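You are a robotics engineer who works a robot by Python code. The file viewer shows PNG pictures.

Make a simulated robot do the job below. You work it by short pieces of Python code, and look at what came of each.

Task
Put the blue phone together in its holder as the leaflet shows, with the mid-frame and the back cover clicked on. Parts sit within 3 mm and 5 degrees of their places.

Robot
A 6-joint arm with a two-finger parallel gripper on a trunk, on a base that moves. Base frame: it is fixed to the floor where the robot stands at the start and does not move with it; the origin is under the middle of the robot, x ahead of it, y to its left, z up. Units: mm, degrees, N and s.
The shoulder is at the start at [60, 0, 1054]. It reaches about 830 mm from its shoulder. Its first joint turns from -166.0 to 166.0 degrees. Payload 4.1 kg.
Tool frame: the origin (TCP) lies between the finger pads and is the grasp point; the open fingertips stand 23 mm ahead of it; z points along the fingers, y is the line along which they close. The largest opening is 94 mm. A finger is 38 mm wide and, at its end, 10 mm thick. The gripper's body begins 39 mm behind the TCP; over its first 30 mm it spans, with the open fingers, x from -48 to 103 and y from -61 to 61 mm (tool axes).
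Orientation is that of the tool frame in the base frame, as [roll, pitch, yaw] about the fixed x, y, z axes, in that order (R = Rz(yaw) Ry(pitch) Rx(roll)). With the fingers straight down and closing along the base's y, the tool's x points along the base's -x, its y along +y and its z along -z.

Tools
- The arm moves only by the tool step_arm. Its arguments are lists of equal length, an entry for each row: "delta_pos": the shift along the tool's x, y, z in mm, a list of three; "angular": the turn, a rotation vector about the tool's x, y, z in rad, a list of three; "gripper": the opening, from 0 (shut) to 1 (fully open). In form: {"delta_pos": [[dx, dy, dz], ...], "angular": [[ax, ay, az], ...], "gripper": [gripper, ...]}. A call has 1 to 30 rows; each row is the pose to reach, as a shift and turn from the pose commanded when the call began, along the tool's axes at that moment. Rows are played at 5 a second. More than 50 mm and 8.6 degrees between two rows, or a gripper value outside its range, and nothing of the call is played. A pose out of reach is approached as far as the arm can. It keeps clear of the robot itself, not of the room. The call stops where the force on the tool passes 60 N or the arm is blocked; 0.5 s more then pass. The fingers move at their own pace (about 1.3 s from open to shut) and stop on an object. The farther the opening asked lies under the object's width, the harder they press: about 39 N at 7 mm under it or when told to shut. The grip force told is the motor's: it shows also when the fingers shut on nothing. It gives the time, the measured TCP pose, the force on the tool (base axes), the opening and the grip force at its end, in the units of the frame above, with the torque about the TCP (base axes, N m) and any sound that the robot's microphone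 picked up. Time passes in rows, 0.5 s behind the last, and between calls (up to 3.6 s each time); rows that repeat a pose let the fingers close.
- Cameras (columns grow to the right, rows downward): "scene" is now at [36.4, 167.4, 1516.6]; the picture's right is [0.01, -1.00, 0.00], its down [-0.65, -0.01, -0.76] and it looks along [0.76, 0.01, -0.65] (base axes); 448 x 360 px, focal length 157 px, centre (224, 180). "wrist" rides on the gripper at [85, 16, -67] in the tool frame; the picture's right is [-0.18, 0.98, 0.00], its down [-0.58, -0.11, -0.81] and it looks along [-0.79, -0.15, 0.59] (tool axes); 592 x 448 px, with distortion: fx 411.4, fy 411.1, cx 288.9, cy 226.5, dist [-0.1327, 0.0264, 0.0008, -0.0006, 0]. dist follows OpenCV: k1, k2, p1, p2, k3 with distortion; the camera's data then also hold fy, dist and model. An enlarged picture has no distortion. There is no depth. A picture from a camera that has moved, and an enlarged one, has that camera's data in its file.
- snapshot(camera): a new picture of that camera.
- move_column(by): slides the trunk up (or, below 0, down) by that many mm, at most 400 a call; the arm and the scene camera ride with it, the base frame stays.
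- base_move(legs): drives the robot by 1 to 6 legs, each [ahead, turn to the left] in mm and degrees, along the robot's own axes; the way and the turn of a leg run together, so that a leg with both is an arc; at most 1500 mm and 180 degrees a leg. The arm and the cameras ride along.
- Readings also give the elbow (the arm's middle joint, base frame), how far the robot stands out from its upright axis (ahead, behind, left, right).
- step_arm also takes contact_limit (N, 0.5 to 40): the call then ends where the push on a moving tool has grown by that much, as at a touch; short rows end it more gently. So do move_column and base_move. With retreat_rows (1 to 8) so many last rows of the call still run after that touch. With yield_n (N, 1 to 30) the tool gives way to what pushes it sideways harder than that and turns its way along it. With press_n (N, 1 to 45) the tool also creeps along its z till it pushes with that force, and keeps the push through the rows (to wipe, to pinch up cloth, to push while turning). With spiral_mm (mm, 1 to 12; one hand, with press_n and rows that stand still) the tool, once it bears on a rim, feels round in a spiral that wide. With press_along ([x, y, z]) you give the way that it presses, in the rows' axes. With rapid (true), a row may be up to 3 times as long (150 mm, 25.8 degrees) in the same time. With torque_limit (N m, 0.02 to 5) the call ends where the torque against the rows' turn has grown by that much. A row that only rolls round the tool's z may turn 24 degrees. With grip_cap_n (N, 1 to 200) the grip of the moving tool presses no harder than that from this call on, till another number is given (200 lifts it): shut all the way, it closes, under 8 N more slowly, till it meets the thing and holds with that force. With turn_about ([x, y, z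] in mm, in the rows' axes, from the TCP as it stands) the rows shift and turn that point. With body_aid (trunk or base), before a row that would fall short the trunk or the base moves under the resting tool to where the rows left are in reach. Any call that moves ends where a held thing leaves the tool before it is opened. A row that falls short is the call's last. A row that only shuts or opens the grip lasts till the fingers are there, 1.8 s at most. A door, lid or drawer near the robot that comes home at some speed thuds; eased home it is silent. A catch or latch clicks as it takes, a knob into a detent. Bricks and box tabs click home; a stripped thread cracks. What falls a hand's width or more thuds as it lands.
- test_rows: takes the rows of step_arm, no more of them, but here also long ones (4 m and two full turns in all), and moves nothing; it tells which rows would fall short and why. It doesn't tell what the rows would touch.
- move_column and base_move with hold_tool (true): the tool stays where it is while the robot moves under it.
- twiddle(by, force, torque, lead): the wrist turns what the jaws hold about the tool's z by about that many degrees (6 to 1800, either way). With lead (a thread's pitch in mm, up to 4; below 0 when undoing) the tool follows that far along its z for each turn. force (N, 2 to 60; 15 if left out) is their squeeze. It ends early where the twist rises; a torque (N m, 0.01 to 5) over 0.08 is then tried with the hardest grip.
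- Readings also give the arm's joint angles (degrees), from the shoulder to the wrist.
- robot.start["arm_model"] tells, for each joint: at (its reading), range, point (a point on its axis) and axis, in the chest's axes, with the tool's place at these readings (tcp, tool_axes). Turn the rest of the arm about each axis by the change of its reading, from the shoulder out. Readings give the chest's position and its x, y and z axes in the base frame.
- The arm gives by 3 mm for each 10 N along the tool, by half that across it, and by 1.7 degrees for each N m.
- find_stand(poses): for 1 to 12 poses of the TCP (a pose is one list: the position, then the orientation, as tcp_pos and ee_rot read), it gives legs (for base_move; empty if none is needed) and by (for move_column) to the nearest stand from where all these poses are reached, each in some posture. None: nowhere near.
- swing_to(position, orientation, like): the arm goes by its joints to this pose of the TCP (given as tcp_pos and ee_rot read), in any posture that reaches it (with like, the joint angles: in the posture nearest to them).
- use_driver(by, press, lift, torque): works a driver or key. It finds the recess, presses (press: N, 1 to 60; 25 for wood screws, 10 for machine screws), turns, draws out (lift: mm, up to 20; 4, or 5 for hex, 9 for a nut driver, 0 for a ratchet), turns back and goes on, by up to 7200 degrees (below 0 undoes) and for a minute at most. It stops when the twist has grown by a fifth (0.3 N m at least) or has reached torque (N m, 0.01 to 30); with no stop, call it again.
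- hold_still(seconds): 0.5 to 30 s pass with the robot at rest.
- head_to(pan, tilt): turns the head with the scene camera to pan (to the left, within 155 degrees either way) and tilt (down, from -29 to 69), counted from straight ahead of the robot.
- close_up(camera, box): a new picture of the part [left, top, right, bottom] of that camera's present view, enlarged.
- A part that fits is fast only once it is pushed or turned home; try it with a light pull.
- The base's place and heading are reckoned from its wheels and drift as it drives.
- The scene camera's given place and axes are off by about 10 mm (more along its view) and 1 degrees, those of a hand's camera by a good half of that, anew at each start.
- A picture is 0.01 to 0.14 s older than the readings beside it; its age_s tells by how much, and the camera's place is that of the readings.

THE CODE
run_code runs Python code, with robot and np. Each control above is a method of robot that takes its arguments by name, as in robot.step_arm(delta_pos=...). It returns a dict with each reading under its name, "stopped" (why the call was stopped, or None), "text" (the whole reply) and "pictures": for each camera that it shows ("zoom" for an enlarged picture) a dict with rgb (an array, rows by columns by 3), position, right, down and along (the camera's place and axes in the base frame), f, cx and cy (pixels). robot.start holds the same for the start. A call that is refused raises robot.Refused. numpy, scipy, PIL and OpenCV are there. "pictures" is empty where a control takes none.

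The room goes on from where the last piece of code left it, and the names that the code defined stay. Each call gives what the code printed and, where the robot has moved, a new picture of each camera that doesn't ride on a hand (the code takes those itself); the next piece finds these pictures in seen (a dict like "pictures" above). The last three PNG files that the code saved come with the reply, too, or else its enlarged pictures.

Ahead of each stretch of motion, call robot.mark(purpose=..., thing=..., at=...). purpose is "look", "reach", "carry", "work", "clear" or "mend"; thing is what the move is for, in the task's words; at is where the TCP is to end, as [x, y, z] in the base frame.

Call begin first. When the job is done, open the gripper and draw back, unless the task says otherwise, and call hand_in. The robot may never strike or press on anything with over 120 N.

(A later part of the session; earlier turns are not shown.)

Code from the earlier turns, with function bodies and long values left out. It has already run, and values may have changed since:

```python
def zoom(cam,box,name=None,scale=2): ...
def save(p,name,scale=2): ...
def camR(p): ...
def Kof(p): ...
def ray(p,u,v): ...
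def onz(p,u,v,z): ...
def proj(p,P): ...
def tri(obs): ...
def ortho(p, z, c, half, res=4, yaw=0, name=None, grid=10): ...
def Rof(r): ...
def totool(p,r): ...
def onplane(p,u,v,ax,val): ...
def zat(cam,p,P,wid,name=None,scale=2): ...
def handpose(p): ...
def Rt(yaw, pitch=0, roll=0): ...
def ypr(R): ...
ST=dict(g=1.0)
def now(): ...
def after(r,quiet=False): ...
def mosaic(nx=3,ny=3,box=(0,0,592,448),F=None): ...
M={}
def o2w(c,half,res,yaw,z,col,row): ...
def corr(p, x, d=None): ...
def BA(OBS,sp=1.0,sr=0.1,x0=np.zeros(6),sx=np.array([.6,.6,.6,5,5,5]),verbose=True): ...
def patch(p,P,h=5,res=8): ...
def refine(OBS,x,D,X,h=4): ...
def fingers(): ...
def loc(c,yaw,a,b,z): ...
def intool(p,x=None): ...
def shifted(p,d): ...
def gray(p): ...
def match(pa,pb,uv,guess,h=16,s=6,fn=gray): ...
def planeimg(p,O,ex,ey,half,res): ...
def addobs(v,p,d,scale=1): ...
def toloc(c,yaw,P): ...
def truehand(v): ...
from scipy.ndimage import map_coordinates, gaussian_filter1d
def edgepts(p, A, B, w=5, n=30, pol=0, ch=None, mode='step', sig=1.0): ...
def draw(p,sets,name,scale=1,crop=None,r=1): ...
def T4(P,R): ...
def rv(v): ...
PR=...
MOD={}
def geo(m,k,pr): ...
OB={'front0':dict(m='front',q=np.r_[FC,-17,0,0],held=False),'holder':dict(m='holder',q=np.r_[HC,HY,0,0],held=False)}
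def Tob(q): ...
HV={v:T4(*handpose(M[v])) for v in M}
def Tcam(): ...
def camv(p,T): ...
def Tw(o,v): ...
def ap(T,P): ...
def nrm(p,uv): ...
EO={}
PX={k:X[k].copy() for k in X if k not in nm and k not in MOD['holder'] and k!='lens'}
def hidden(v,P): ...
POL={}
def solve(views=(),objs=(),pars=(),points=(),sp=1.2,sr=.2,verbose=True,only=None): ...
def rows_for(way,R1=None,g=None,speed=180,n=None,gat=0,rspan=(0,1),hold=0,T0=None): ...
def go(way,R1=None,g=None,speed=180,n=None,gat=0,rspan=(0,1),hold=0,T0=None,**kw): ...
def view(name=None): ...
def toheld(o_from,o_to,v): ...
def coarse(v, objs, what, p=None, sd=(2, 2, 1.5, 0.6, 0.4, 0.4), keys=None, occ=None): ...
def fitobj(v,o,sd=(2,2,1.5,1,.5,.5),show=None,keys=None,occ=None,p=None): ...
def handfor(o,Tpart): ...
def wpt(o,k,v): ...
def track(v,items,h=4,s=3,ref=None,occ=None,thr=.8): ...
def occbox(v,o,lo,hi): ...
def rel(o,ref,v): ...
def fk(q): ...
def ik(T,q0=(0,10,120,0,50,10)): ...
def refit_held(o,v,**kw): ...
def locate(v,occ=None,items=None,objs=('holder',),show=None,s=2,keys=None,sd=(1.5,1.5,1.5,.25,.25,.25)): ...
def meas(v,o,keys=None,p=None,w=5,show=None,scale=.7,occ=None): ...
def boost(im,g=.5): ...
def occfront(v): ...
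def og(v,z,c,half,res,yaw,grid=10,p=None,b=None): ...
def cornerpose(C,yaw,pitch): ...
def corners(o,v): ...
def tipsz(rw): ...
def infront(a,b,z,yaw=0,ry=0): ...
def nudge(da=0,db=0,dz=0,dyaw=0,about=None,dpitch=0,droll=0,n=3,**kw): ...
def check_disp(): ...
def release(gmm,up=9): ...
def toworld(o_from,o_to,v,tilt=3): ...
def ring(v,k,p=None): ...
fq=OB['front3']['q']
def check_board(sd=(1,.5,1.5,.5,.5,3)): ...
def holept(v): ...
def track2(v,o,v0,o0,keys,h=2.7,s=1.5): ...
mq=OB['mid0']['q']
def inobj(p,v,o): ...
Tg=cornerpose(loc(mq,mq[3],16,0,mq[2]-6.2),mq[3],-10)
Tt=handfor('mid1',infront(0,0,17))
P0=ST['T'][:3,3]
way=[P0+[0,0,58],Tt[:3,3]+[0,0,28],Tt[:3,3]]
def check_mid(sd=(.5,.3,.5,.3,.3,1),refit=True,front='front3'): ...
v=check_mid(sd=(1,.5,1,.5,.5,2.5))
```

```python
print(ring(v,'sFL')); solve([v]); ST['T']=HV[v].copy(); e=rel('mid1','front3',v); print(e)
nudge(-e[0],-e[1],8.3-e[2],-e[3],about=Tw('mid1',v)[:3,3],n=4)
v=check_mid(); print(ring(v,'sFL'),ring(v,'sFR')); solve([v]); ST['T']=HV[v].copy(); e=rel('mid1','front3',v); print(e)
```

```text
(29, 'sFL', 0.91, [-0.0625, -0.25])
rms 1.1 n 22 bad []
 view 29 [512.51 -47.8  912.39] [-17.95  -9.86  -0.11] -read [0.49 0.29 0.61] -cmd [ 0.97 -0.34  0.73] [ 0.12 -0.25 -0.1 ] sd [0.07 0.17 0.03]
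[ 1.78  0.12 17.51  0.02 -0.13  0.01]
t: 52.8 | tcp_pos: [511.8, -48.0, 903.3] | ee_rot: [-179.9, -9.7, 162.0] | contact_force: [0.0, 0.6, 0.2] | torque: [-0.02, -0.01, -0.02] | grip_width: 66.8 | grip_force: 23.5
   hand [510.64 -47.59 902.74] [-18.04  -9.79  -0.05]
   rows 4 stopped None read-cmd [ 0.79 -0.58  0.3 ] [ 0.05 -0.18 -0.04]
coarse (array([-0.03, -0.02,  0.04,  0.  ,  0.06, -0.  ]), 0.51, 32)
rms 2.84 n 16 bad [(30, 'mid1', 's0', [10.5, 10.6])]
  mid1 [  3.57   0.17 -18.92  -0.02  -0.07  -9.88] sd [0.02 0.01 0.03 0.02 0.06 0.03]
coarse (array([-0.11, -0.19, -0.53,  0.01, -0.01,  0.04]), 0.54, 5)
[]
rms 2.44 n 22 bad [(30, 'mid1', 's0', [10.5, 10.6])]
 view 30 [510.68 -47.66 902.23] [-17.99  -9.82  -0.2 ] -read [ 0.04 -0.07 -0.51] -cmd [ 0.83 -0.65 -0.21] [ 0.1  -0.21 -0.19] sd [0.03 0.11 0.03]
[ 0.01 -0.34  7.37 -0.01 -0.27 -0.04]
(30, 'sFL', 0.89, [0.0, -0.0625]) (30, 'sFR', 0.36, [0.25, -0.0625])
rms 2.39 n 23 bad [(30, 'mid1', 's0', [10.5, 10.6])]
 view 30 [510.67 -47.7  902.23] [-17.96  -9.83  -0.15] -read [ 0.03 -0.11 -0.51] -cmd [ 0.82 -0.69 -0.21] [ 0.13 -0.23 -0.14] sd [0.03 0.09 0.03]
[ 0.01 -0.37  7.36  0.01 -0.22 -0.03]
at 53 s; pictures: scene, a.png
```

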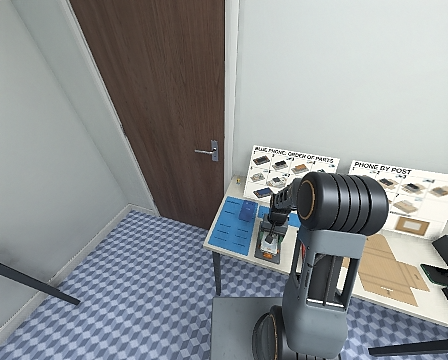

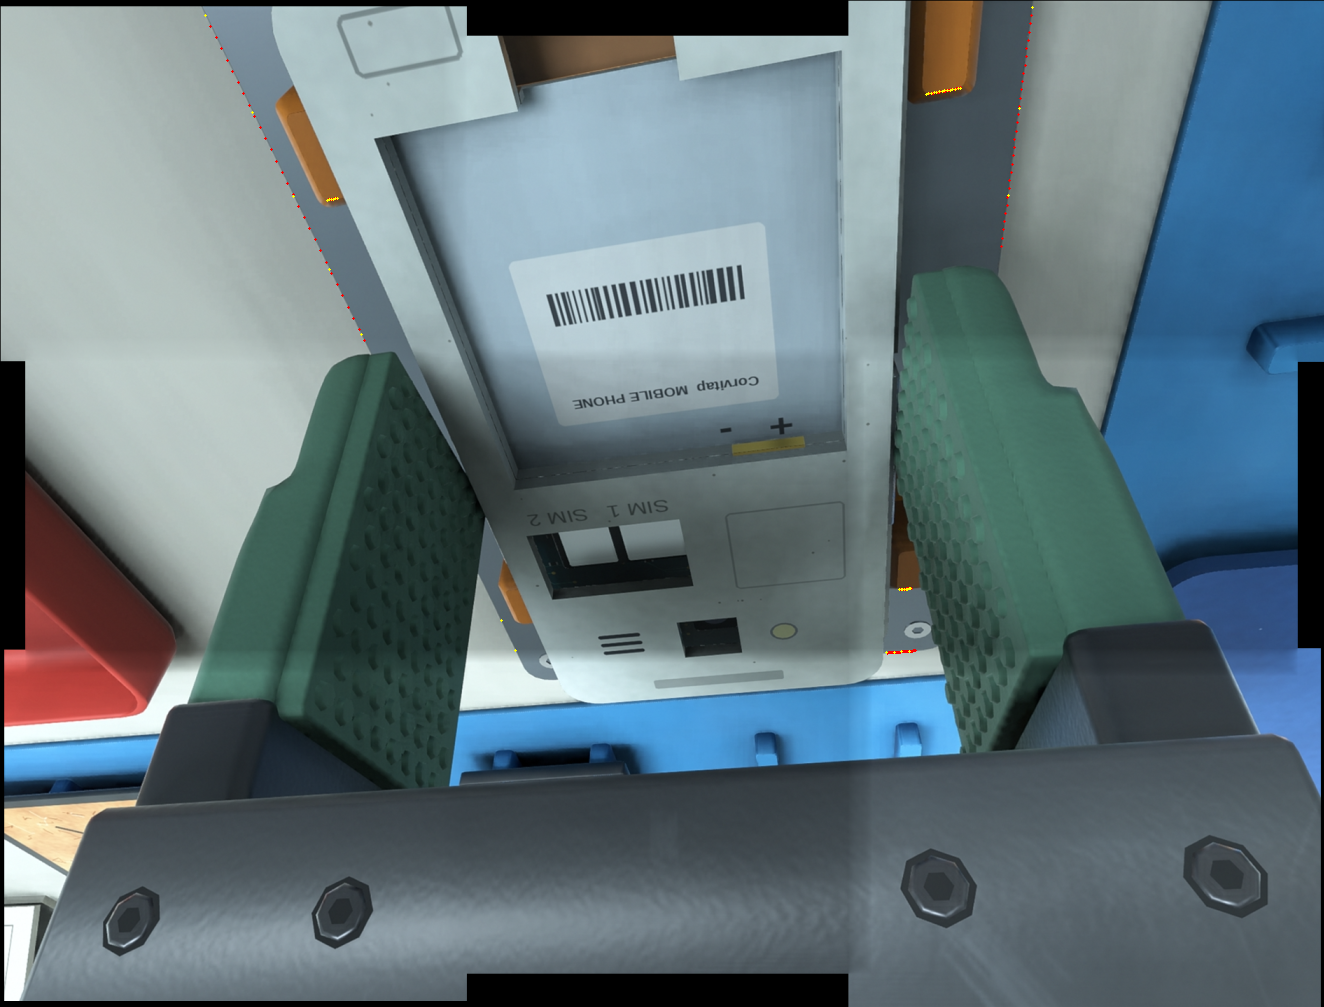

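```python
P0=ST['T'][:3,3]
go([loc(P0,fq[3],-.1,.6,P0[2]-1.2),loc(P0,fq[3],-.1,.6,P0[2]-5.3)],None,n=6)
v=check_mid(); print(ring(v,'sFL')); solve([v]); ST['T']=HV[v].copy(); e=rel('mid1','front3',v); print(e)
```

```text
t: 54.3 | tcp_pos: [511.6, -48.3, 898.2] | ee_rot: [-179.9, -9.8, 162.0] | contact_force: [-0.1, 1.6, 3.6] | torque: [-0.01, 0.04, -0.02] | grip_width: 66.8 | grip_force: 23.2 | heard: snap
   hand [512.03 -47.24 898.51] [-18.02  -9.81  -0.05]
   rows 6 stopped None read-cmd [ 2.06 -0.84  1.37] [ 0.07 -0.2  -0.04]
coarse (array([ 0.01,  0.01, -0.03,  0.01,  0.01,  0.  ]), 0.51, 32)
rms 1.06 n 15 bad []
  mid1 [  3.58   0.17 -18.94  -0.01  -0.03  -9.88] sd [0.02 0.01 0.02 0.02 0.06 0.02]
coarse (array([-1.6 , -0.19, -0.31,  0.04,  0.  ,  0.06]), 0.54, 9)
[]
rms 1.16 n 24 bad []
 view 31 [510.45 -47.61 897.94] [-18.03  -9.72  -0.17] -read [-1.58 -0.37 -0.57] -cmd [ 0.48 -1.21  0.79] [ 0.06 -0.12 -0.16] sd [0.02 0.03 0.04]
[-0.19 -0.37  3.05 -0.05 -0.2  -0.14]
(31, 'sFL', 0.87, [-0.1875, -0.4375])
rms 1.48 n 25 bad [(31, 'holder', 'sFL', [6.7, -0.3])]
 view 31 [510.44 -47.63 897.96] [-18.    -9.73  -0.13] -read [-1.6  -0.38 -0.55] -cmd [ 0.47 -1.22  0.82] [ 0.09 -0.13 -0.12] sd [0.02 0.03 0.04]
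[-0.2  -0.37  3.08 -0.03 -0.16 -0.12]
at 54 s; pictures: scene, a.png
```

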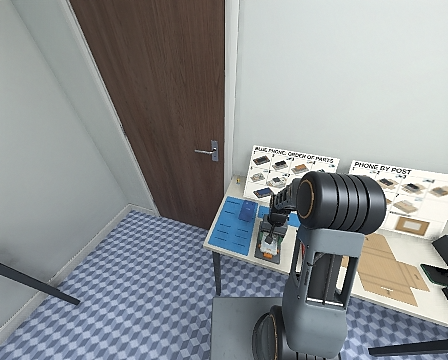

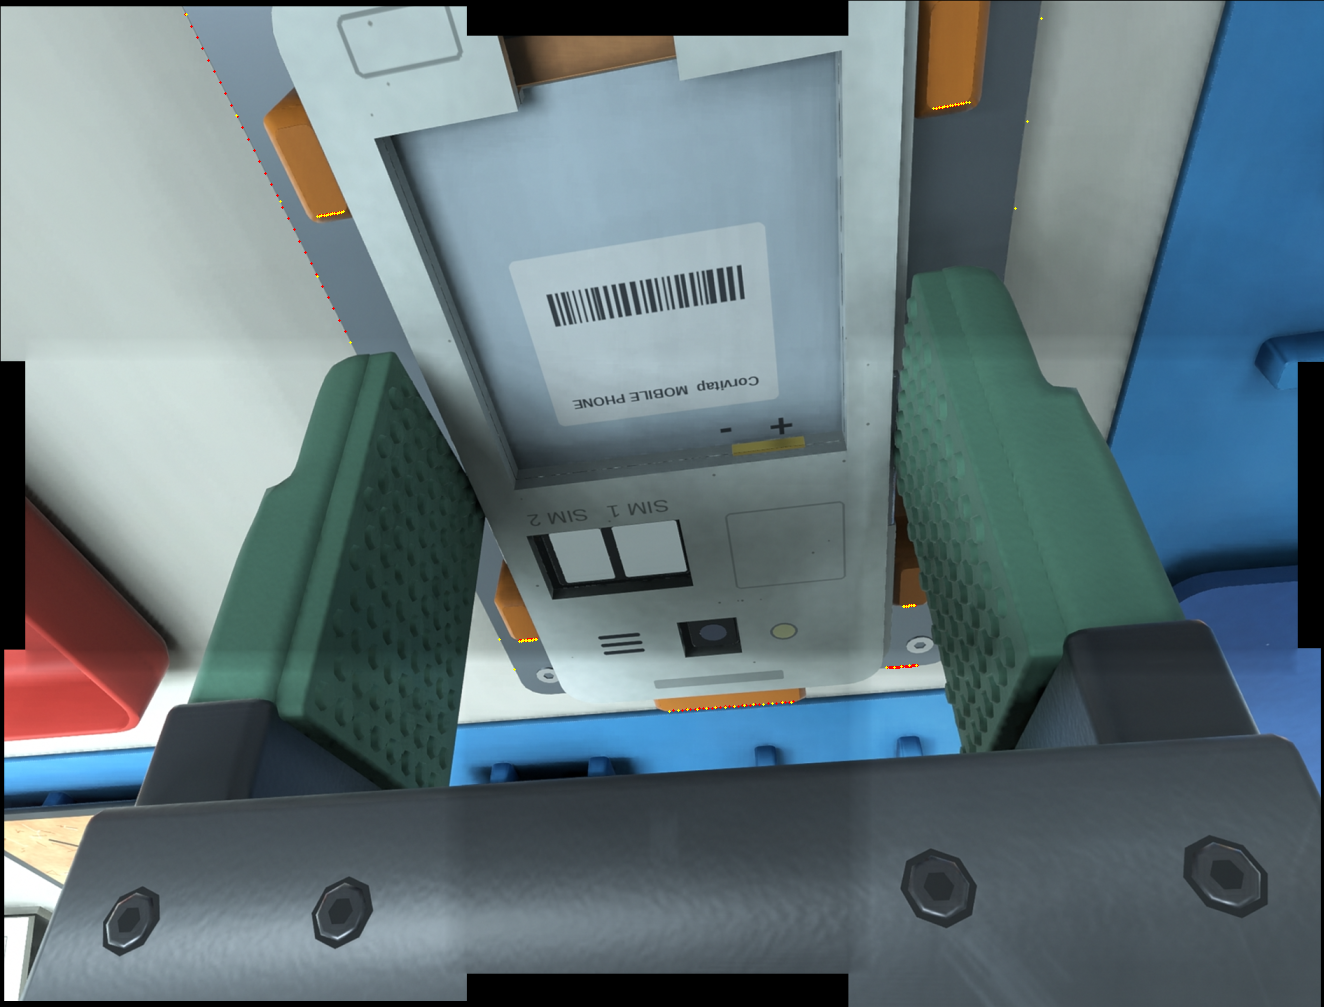

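```python
robot.mark(purpose='work',thing='press the mid-frame home',at=ST['T'][:3,3].tolist())
nudge(0,0,-5.5,n=4)
v=check_mid()
```

```text
t: 55.4 | tcp_pos: [511.9, -47.5, 896.3] | ee_rot: [-179.8, -9.5, 162.0] | contact_force: [0.5, -2.5, 11.0] | torque: [-0.03, -0.08, -0.04] | grip_width: 66.8 | grip_force: 22.9 | heard: snap
   hand [511.19 -46.36 895.88] [-18.02  -9.45  -0.09]
   rows 4 stopped None read-cmd [1.2  0.04 4.24] [ 0.07  0.15 -0.08]
coarse (array([-0.01, -0.06,  0.22,  0.04,  0.22,  0.44]), 0.54, 32)
rms 2.0 n 16 bad [(32, 'mid1', 'Rn', [3.9, 2.9]), (32, 'mid1', 'Rf', [6.1, 5.9])]
  mid1 [  3.52   0.11 -18.64   0.05   0.15  -9.37] sd [0.02 0.01 0.03 0.02 0.07 0.03]
coarse (array([-0.73, -1.49,  0.33,  0.06, -0.06,  0.11]), 0.52, 14)
[]
rms 1.82 n 23 bad [(32, 'mid1', 'Rn', [3.9, 2.9]), (32, 'mid1', 'Rf', [6.1, 5.9]), (32, 'front3', 'Rof', [2.6, -3.5])]
 view 32 [510.94 -46.25 896.35] [-17.98  -9.61  -0.19] -read [-0.25  0.11  0.47] -cmd [0.96 0.15 4.7 ] [ 0.11 -0.   -0.18] sd [0.04 0.1  0.12]
[-0.11  1.02  1.77  0.03 -0.04  0.26]
at 55 s; pictures: scene, a.png
```

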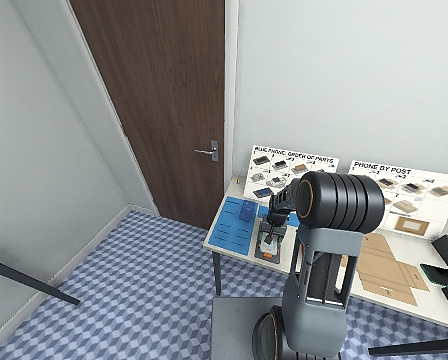

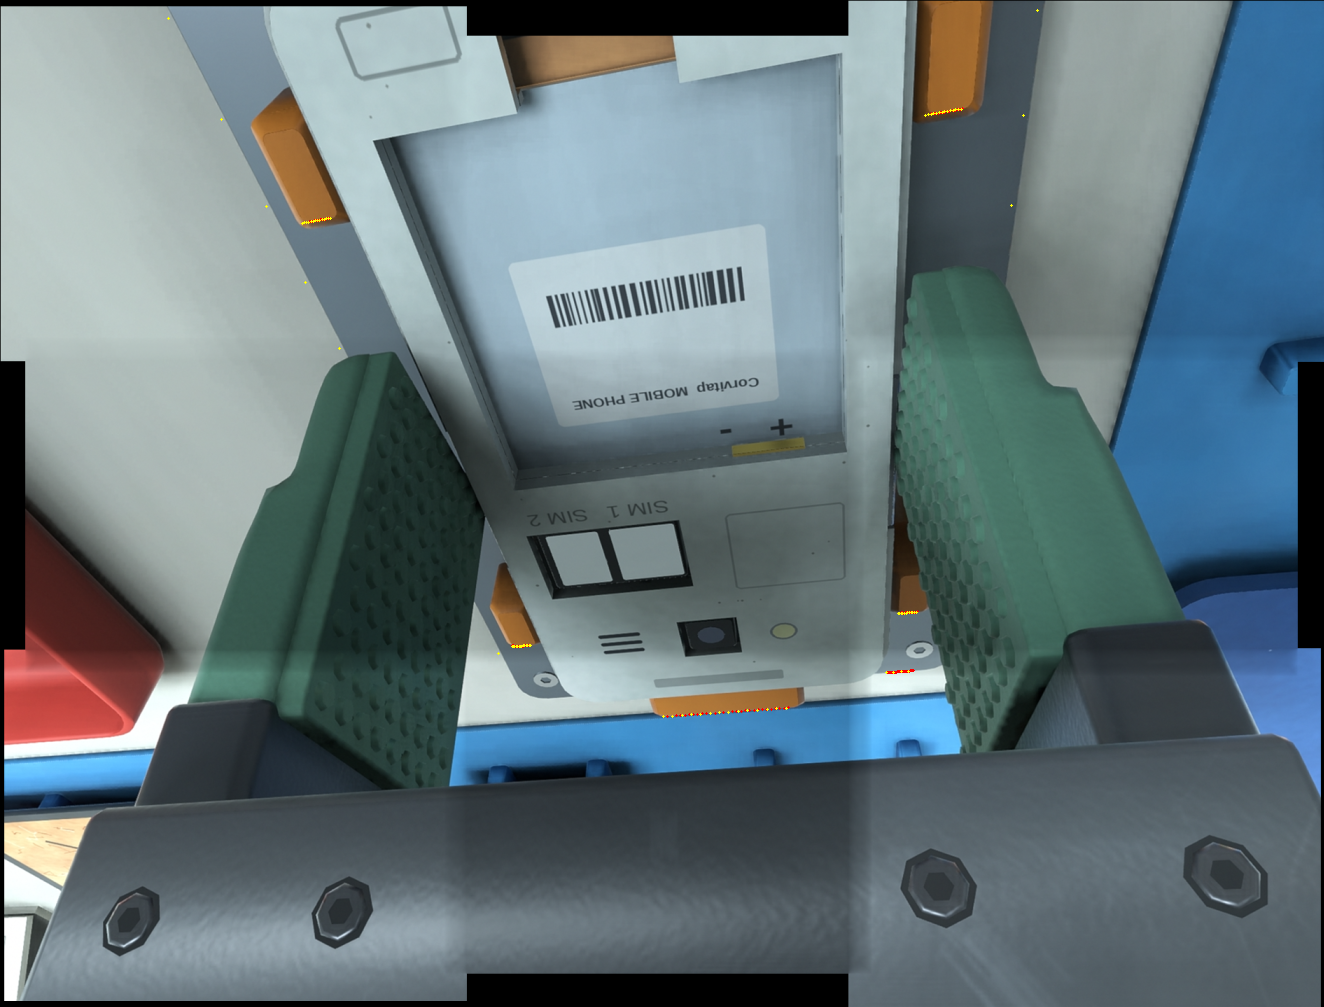

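```python
def loc_holder(v,oc,show=None):
    for k in [k for k in EO if k[0]==v and not (k[1] and OB[k[1]]['held'])]: del EO[k]
    HV[v]=T4(*handpose(M[v]))
    keys=['pL','pR','gFL','gFR','gNL','gNR','pF','pF2','gF']
    print(coarse(v,['holder'],'view',sd=(1.5,1.5,1.5,.2,.2,.2),occ=oc,keys={'holder':keys}))
    meas(v,'holder',keys,w=6,occ=oc); solve([v],verbose=False)
    print([ring(v,k)[1:] for k in('sFL','sFR','sNL','sNR') if not hidden(v,wpt('holder',k,v)[None])[0] and not oc(wpt('holder',k,v)[None])[0] and proj(camv(M[v],HV[v]),wpt('holder',k,v))[0,1]>40])
    solve([v],verbose=False); meas(v,'holder',keys,w=5,occ=oc,show=show); solve([v]); ST['T']=HV[v].copy()
for vv in(31,32):
    loc_holder(vv,occbox(vv,'mid1',(-69.5,-34.5,-9),(69.5,34.5,-1)),show='a.png'); print(rel('mid1','holder',vv))
print(corners('mid1',32))
zoom('wrist',[215,215,415,325],'b.png'); zoom('wrist',[360,60,460,250],'c.png',1.5);
```

```text
(array([-1.6 , -0.21, -0.33,  0.05, -0.01,  0.04]), 0.53, 9)
[('sFL', 0.87, [-0.0625, 0.0]), ('sFR', 0.37, [0.0625, 0.0625])]
rms 0.64 n 9 bad []
 view 31 [510.41 -47.36 898.33] [-17.97  -9.9   -0.08] -read [-1.62 -0.11 -0.19] -cmd [ 0.44 -0.95  1.18] [ 0.12 -0.3  -0.07] sd [0.02 0.04 0.03]
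[-0.36 -0.5  19.63  0.05  0.08  0.52]
(array([-0.43, -0.67,  0.22,  0.07, -0.03,  0.05]), 0.55, 9)
[('sFL', 0.85, [0.0, -0.0625]), ('sFR', 0.56, [0.0, -0.125])]
rms 1.64 n 25 bad [(32, 'mid1', 'Rn', [3.9, 2.9]), (32, 'mid1', 'Rf', [6.1, 5.9])]
 view 32 [510.77 -46.93 896.2 ] [-17.98  -9.54  -0.19] -read [-0.42 -0.57  0.32] -cmd [ 0.79 -0.53  4.56] [ 0.11  0.07 -0.18] sd [0.02 0.03 0.03]
[-0.02 -0.01 17.51  0.06 -0.03  0.15]
[[ 14.58  33.26  -6.91]
 [ 14.55 -33.54  -6.73]
 [-22.91  33.3   -0.72]
 [-22.94 -33.5   -0.54]]
at 55 s; pictures: a.png, b.png, c.png
```

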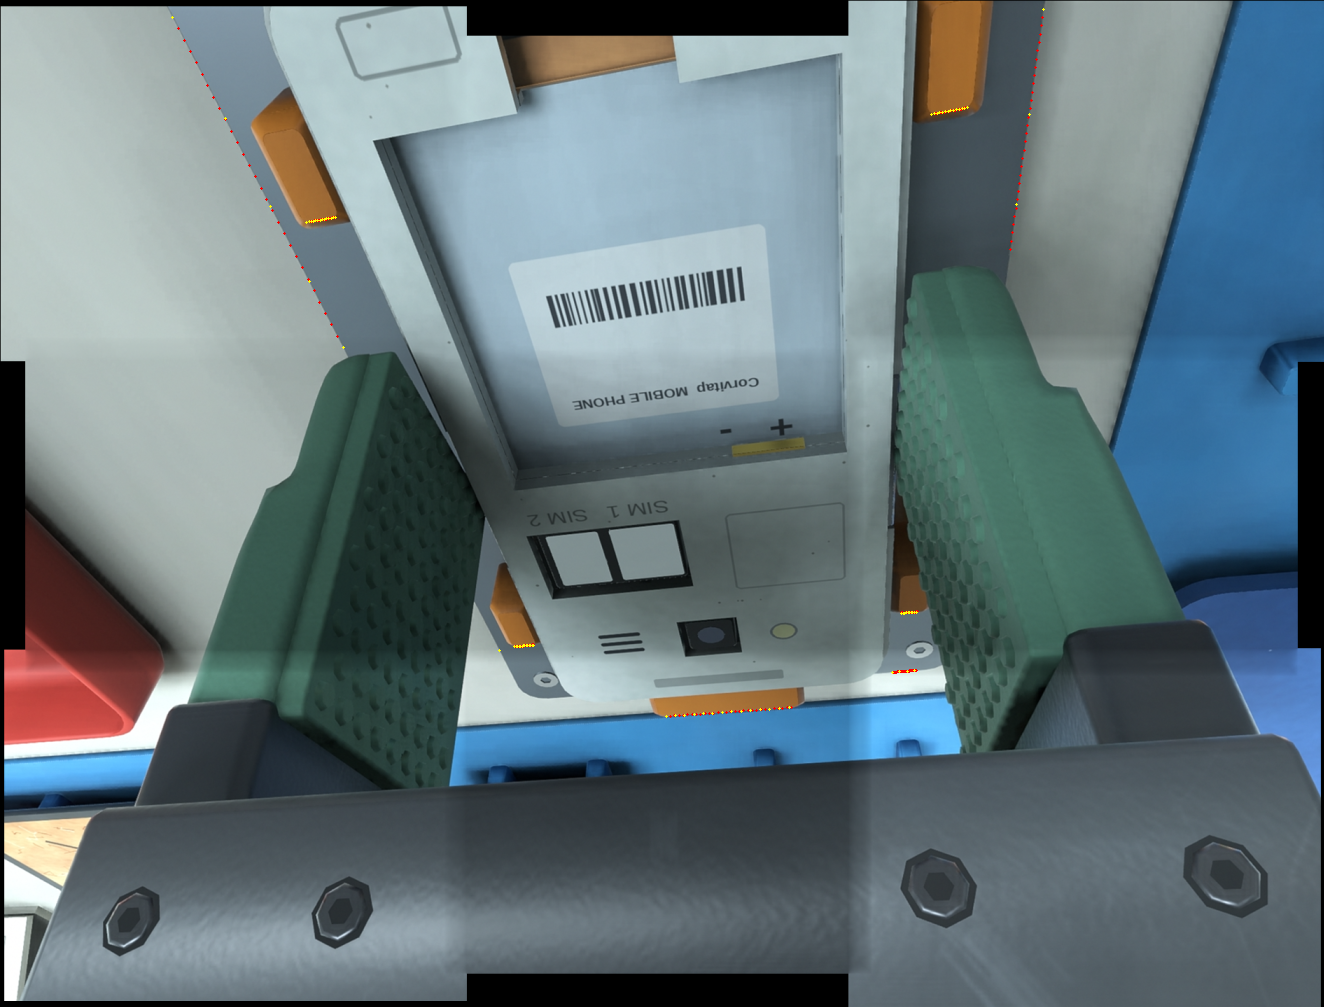

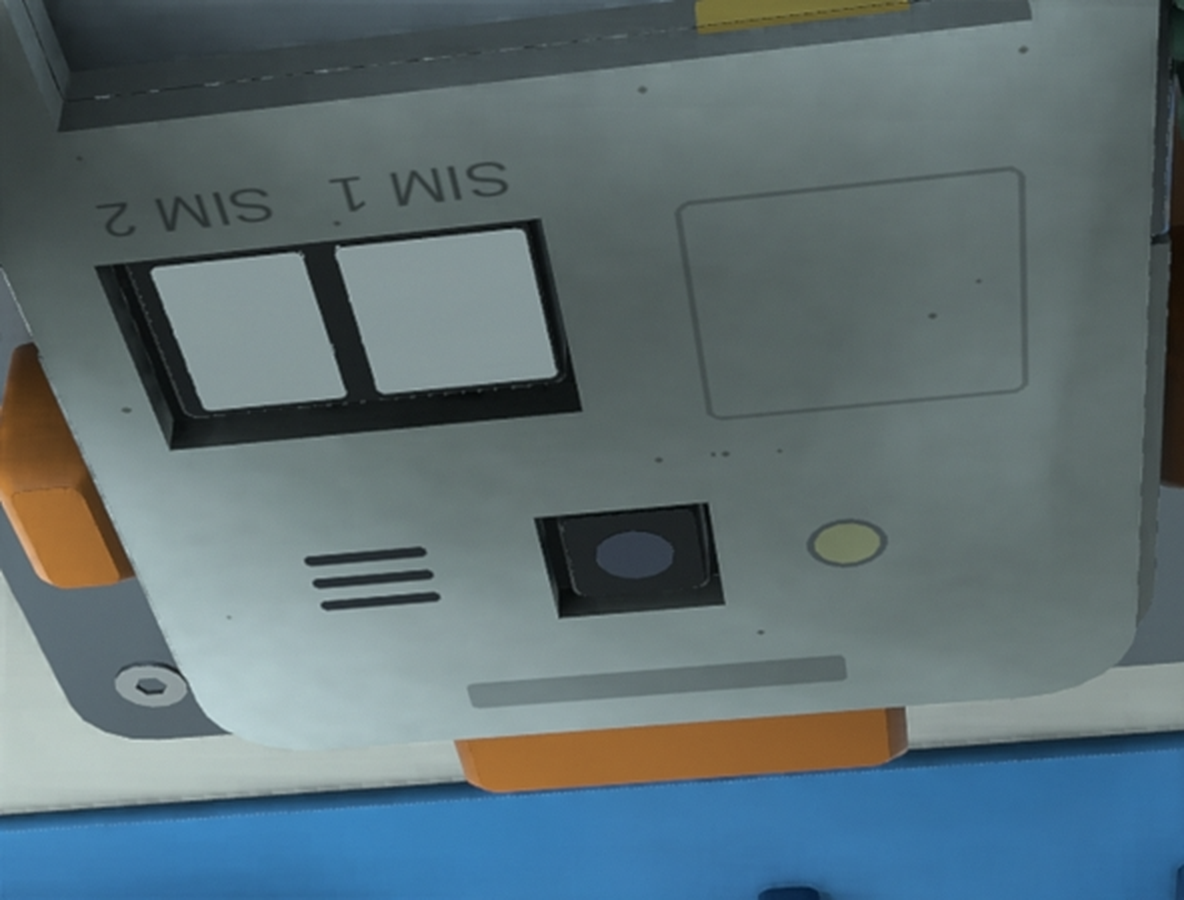

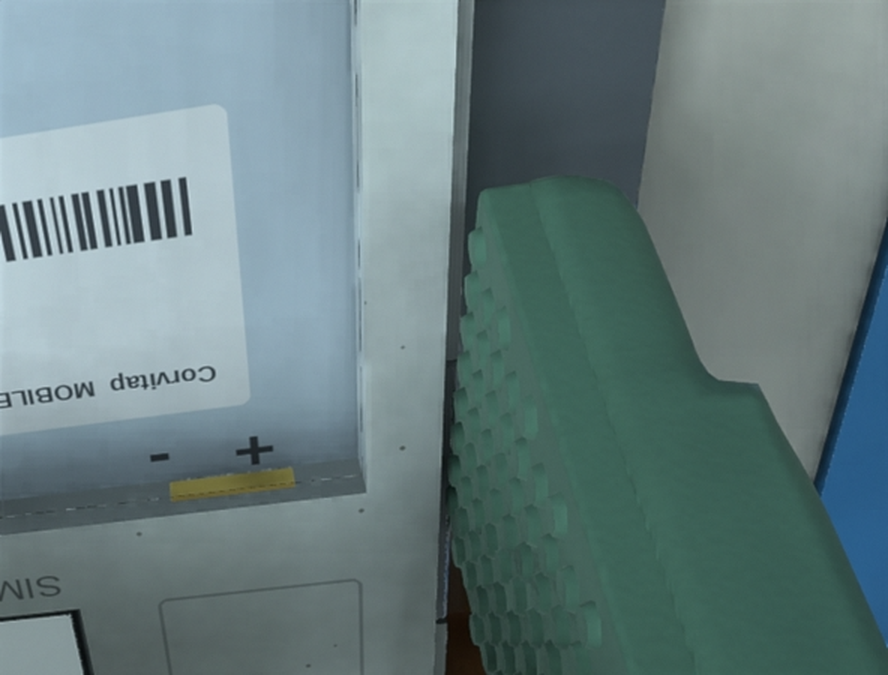

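```python
SIMK=['s0','s1','t0','t1','sa','sb','sc','sd']
def simdepth(v,o,name=None):
    # where the SIM plates appear on the plane of the mid-frame's top
    c=camv(M[v],HV[v]); P=ap(Tw(o,v),[24,-14,0]); w_=camv(ST['w'],HV[v]); u,vv=proj(w_,P)[0]
    z=zoom('wrist',[u-50,vv-38,u+50,vv+38]); q=inobj(z,v,o); im=ortho(q,0,(24,-14),(10,15),20,0).astype(float).mean(2)
    out=[]
    for cols in(slice(100,250),slice(370,470)):
        pr=gaussian_filter1d(im[:,cols].mean(1),2,order=1); a=34-(np.arange(len(pr))+.5)/20
        m=(a>26)&(a<31.5); m2=(a>31.5); out.append(round(float(a[m2][pr[m2].argmin()]-a[m][pr[m].argmax()]),2))
    if name: save(z,name,1.5)
    return out
print(simdepth(32,'mid1'))
nudge(0,0,-4,n=3)
v=view(); refit_held('mid1',v,sd=(.5,.3,.5,.3,.3,1),keys=[k for k in MOD['mid'] if k[0] not in 'NFR' and k!='s0'])
loc_holder(v,occbox(v,'mid1',(-69.5,-34.5,-9),(69.5,34.5,-1))); print(rel('mid1','holder',v),simdepth(v,'mid1','a.png'))
```

```text
[3.45, 3.45]
t: 56.3 | tcp_pos: [511.1, -47.1, 896.6] | ee_rot: [-180.0, -9.4, 162.1] | contact_force: [-0.1, 0.9, 23.0] | torque: [0.06, -0.08, 0.03] | grip_width: 66.8 | grip_force: 23.3
   hand [511.43 -46.99 896.49] [-17.99  -9.33   0.07]
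   rows 3 stopped None read-cmd [ 1.44 -0.6   8.85] [0.1  0.28 0.08]
coarse (array([-0.05,  0.01,  0.55, -0.01, -0.04,  0.04]), 0.55, 23)
rms 0.69 n 13 bad []
  mid1 [  3.44   0.15 -18.09   0.04   0.04  -9.34] sd [0.02 0.01 0.02 0.02 0.07 0.02]
(array([-0.69, -0.13, -1.04,  0.06, -0.02,  0.1 ]), 0.55, 9)
[('sFL', 0.87, [0.0, 0.0]), ('sFR', 0.56, [0.0, -0.125])]
rms 0.65 n 22 bad []
 view 33 [510.75 -47.01 895.57] [-17.96  -9.47  -0.03] -read [-0.68 -0.02 -0.92] -cmd [ 0.77 -0.63  7.92] [ 0.14  0.14 -0.02] sd [0.02 0.03 0.03]
[ 0.03 -0.01 17.43  0.05  0.03  0.11] [3.4, 3.4]
at 56 s; pictures: scene, a.png
```

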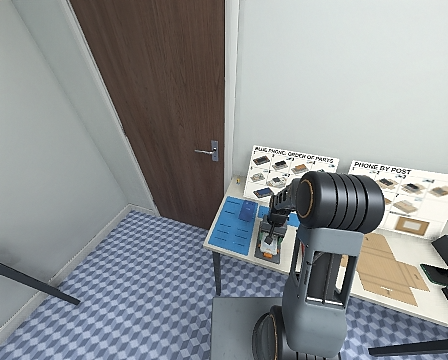

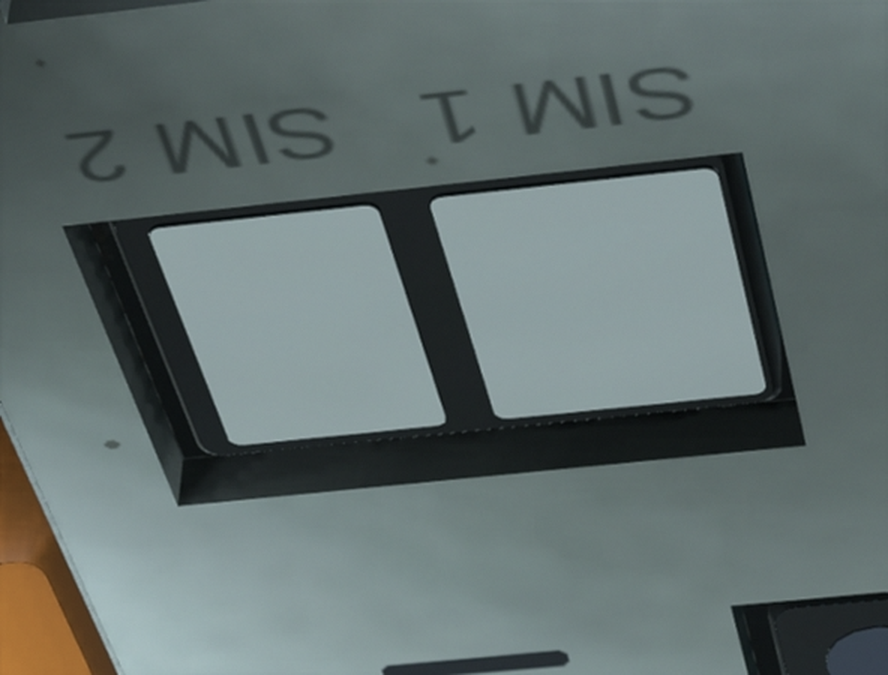

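```python
robot.mark(purpose='work',thing='light pull on the mid-frame',at=(ST['T'][:3,3]+[0,0,2.5]).tolist())
nudge(0,0,10.3,n=5)
v=view(); refit_held('mid1',v,sd=(.5,.3,.5,.3,.3,1),keys=[k for k in MOD['mid'] if k[0] not in 'NFR' and k!='s0'])
loc_holder(v,occbox(v,'mid1',(-69.5,-34.5,-9),(69.5,34.5,-1)),show='b.png'); print(rel('mid1','holder',v),simdepth(v,'mid1','a.png'))
```

```text
t: 57.8 | tcp_pos: [511.1, -47.4, 899.4] | ee_rot: [-179.8, -10.0, 162.1] | contact_force: [0.2, -0.2, -0.1] | torque: [0.01, -0.02, 0.03] | grip_width: 66.8 | grip_force: 23.7 | heard: pop
   hand [511.81 -47.6  898.47] [-17.94  -9.85  -0.1 ]
   rows 5 stopped None read-cmd [ 1.8  -1.21  0.53] [ 0.15 -0.25 -0.09]
coarse (array([-0.01, -0.01,  0.06, -0.01,  0.01, -0.16]), 0.56, 23)
rms 0.66 n 13 bad []
  mid1 [  3.42   0.15 -18.03   0.02   0.02  -9.49] sd [0.02 0.01 0.02 0.02 0.07 0.02]
(array([-1.31,  0.34, -0.27,  0.02, -0.02,  0.02]), 0.54, 9)
[('sFL', 0.88, [-0.0625, 0.0])]
rms 0.64 n 22 bad []
 view 34 [510.45 -47.15 898.38] [-17.96  -9.92  -0.16] -read [-1.36  0.45 -0.1 ] -cmd [ 0.45 -0.75  0.43] [ 0.13 -0.31 -0.15] sd [0.02 0.04 0.03]
[-0.38 -0.27 20.31  0.06 -0.13  0.42] [5.95, 6.0]
at 58 s; pictures: scene, b.png, a.png
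```

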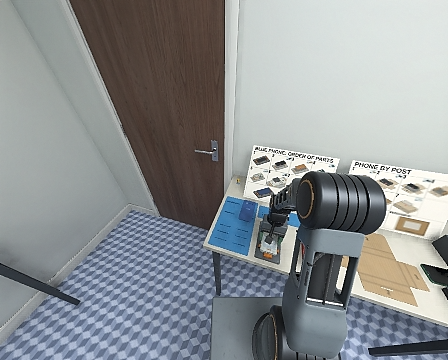

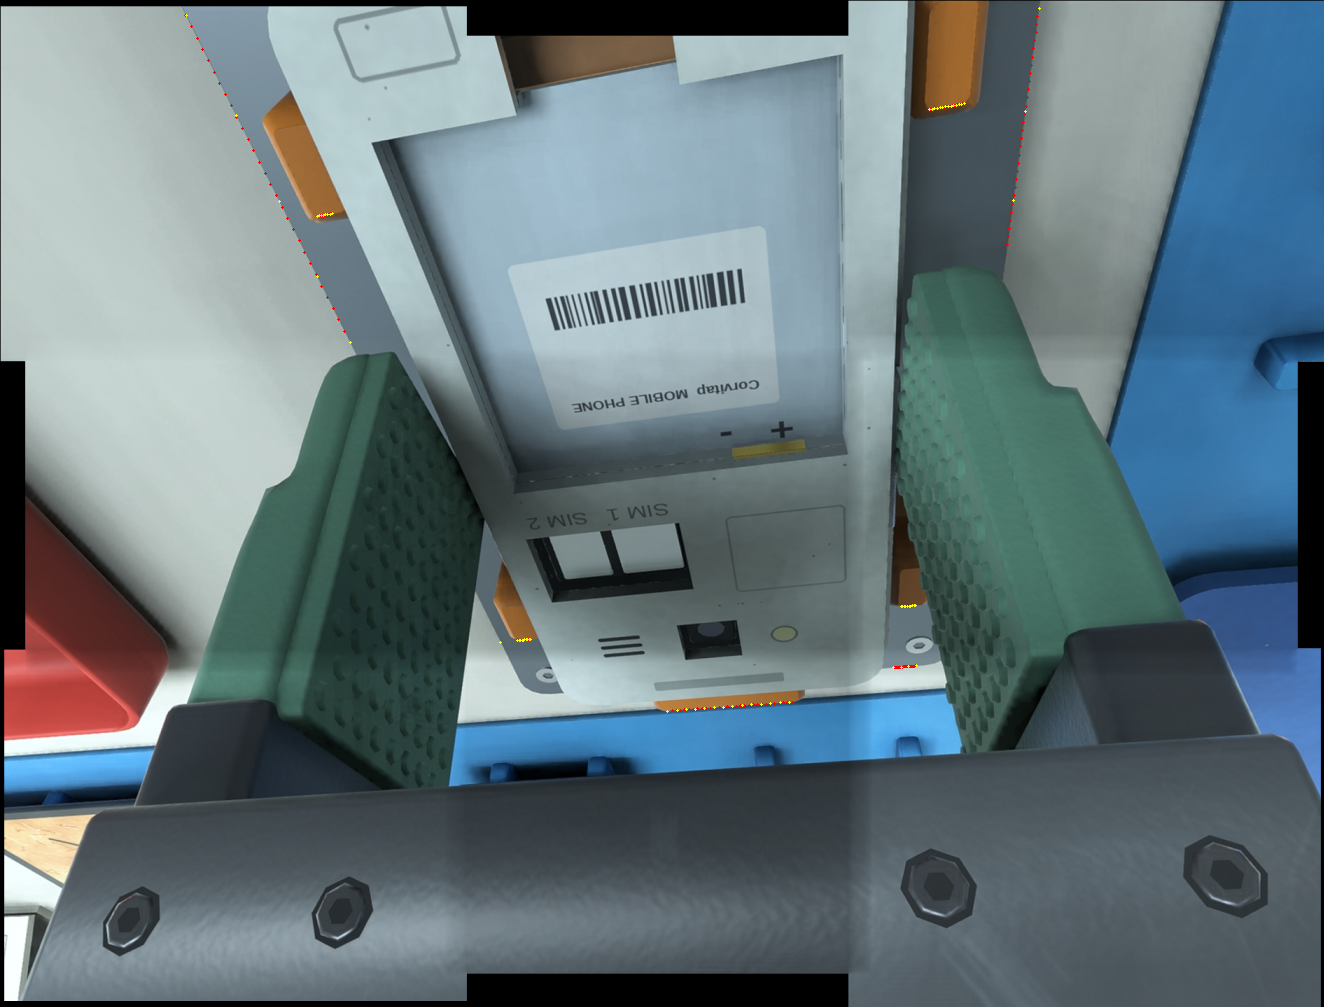

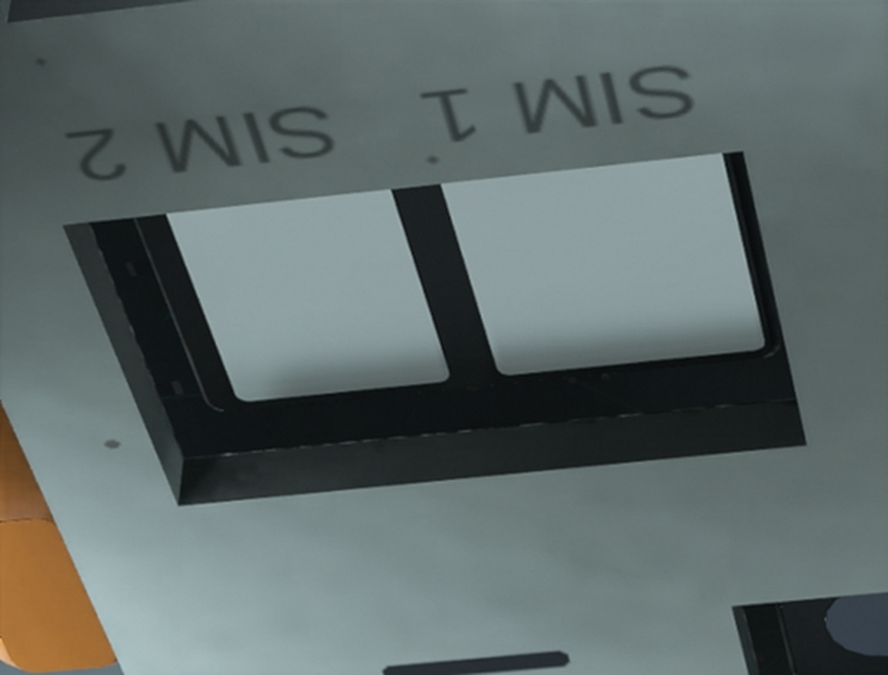

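```python
robot.mark(purpose='mend',thing='mid-frame: lift clear and press home again',at=(ST['T'][:3,3]+[0,0,-2.8]).tolist())
nudge(0.2,0.2,7,n=3)
MK=[k for k in MOD['mid'] if k[0] not in 'NFR' and k!='s0']
def chk(show='a.png'):
    v=view(); refit_held('mid1',v,sd=(.5,.3,.5,.3,.3,1),keys=MK)
    loc_holder(v,occbox(v,'mid1',(-68,-33,-6),(68,33,0)),show=show); e=rel('mid1','holder',v); print(e); return v,e
v,e=chk()
```

```text
t: 58.6 | tcp_pos: [512.4, -46.3, 905.9] | ee_rot: [-179.8, -9.9, 162.1] | contact_force: [-0.4, -0.3, -0.3] | torque: [-0.02, -0.02, 0.01] | grip_width: 66.8 | grip_force: 23.3
   hand [510.7  -45.62 904.35] [-17.95  -9.78  -0.09]
   rows 3 stopped None read-cmd [ 0.48  0.65 -0.59] [ 0.14 -0.18 -0.08]
coarse (array([-0.  ,  0.01,  0.01,  0.01,  0.  , -0.04]), 0.53, 23)
rms 0.7 n 13 bad []
  mid1 [  3.41   0.15 -18.01   0.01  -0.    -9.49] sd [0.02 0.01 0.02 0.02 0.07 0.02]
(array([-0.73,  0.14,  1.27,  0.09, -0.04,  0.02]), 0.51, 6)
[('sFL', 0.94, [0.1875, 0.625])]
rms 0.66 n 18 bad []
 view 35 [509.29 -45.92 906.04] [-18.17 -10.09   0.37] -read [-1.41 -0.3   1.68] -cmd [-0.93  0.35  1.09] [-0.08 -0.49  0.38] sd [0.09 0.3  0.17]
[-1.93  0.7  27.98 -0.25  0.37  0.59]
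at 59 s; pictures: scene, a.png
```

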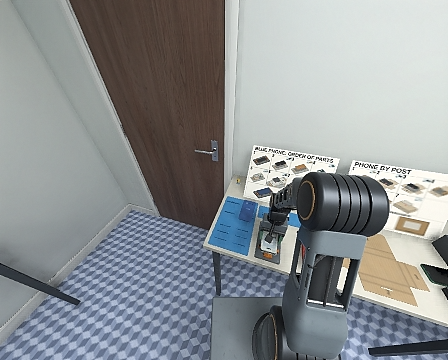

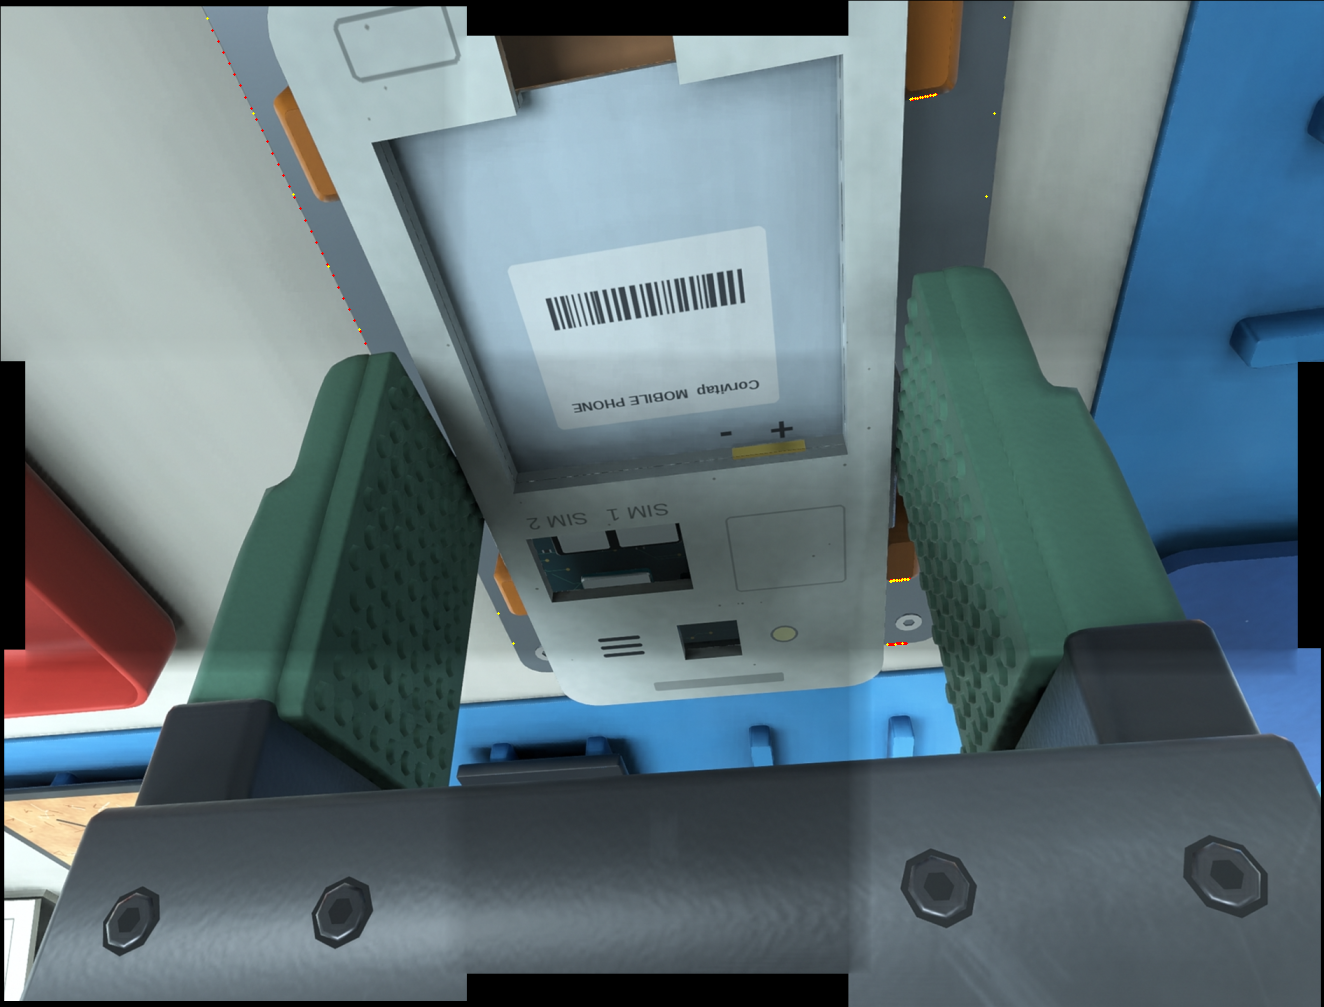

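```python
MOD['holder'].update(pLn='(-48,pW,-pz),(-8,pW,-pz)',pRn='(-60,-pW,-pz),(-10,-pW,-pz)',pLf='(45,pW,-pz),(82,pW,-pz)',pRf='(45,-pW,-pz),(82,-pW,-pz)')
for k in('pLn','pLf'): POL['holder',k]=(0,1,0)
for k in('pRn','pRf'): POL['holder',k]=(0,-1,0)
for k in('pF','pF2'): POL['holder',k]=(1,0,0)
def loc_holder(v,oc,show=None):
    for k in [k for k in EO if k[0]==v and not (k[1] and OB[k[1]]['held'])]: del EO[k]
    HV[v]=T4(*handpose(M[v]))
    keys=['pLn','pRn','pLf','pRf','gFL','gFR','gNL','gNR','pF','pF2','gF']
    print(coarse(v,['holder'],'view',sd=(1.5,1.5,1.5,.2,.2,.2),occ=oc,keys={'holder':keys}))
    meas(v,'holder',keys,w=6,occ=oc); solve([v],verbose=False)
    print([ring(v,k)[1:] for k in('sFL','sFR','sNL','sNR') if not hidden(v,wpt('holder',k,v)[None])[0] and not oc(wpt('holder',k,v)[None])[0] and proj(camv(M[v],HV[v]),wpt('holder',k,v))[0,1]>40])
    solve([v],verbose=False); print(meas(v,'holder',keys,w=5,occ=oc,show=show)); solve([v]); ST['T']=HV[v].copy()
loc_holder(v,occbox(v,'mid1',(-68,-33,-6),(68,33,0))); e=rel('mid1','holder',v); print(e)
```

```text
(array([ 0.11, -0.61,  0.6 , -0.02, -0.04,  0.07]), 0.54, 13)
[('sFL', 0.94, [0.0, -0.125])]
['sFL', 'pLn', 'pRn', 'pRf', 'gFL', 'gNL', 'pF2']
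rms 0.61 n 20 bad []
 view 35 [510.83 -46.19 904.91] [-18.    -9.84  -0.2 ] -read [ 0.14 -0.57  0.56] -cmd [ 0.62  0.08 -0.03] [ 0.09 -0.24 -0.19] sd [0.06 0.1  0.03]
[-0.29  0.74 26.86  0.02 -0.19  0.34]
at 59 s; pictures: none, as the robot has not moved
```

```python
nudge(.15,-.55,-5,0,about=Tw('mid1',v)[:3,3],dpitch=.25,droll=.1,n=3)
v,e=chk()
```

```text
t: 59.4 | tcp_pos: [510.1, -46.9, 902.3] | ee_rot: [-179.9, -9.9, 162.1] | contact_force: [-0.8, -0.9, -1.0] | torque: [0.0, 0.05, -0.01] | grip_width: 66.8 | grip_force: 23.4
   hand [508.68 -46.71 900.1 ] [-18.05  -9.82  -0.08]
   rows 3 stopped None read-cmd [-1.45  0.13  0.16] [ 0.03 -0.47 -0.18]
coarse (array([ 0.  ,  0.03, -0.02, -0.  , -0.04,  0.  ]), 0.55, 23)
rms 0.83 n 13 bad []
  mid1 [  3.42   0.15 -18.02   0.03   0.01  -9.5 ] sd [0.02 0.01 0.02 0.02 0.07 0.02]
(array([ 1.27, -1.02,  0.81,  0.05, -0.02,  0.03]), 0.55, 16)
[('sFL', 0.88, [-0.0625, -0.125])]
['sFL', 'pLn', 'pRn', 'pRf', 'gFL', 'gNL', 'gNR', 'pF2', 'gF']
rms 0.84 n 22 bad []
 view 36 [509.98 -47.65 900.95] [-18.01  -9.87  -0.2 ] -read [ 1.3  -0.94  0.85] -cmd [-0.15 -0.81  1.01] [ 0.06 -0.51 -0.29] sd [0.02 0.05 0.03]
[-0.66 -0.91 22.89  0.02 -0.17  0.36]
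at 59 s; pictures: scene, a.png
```

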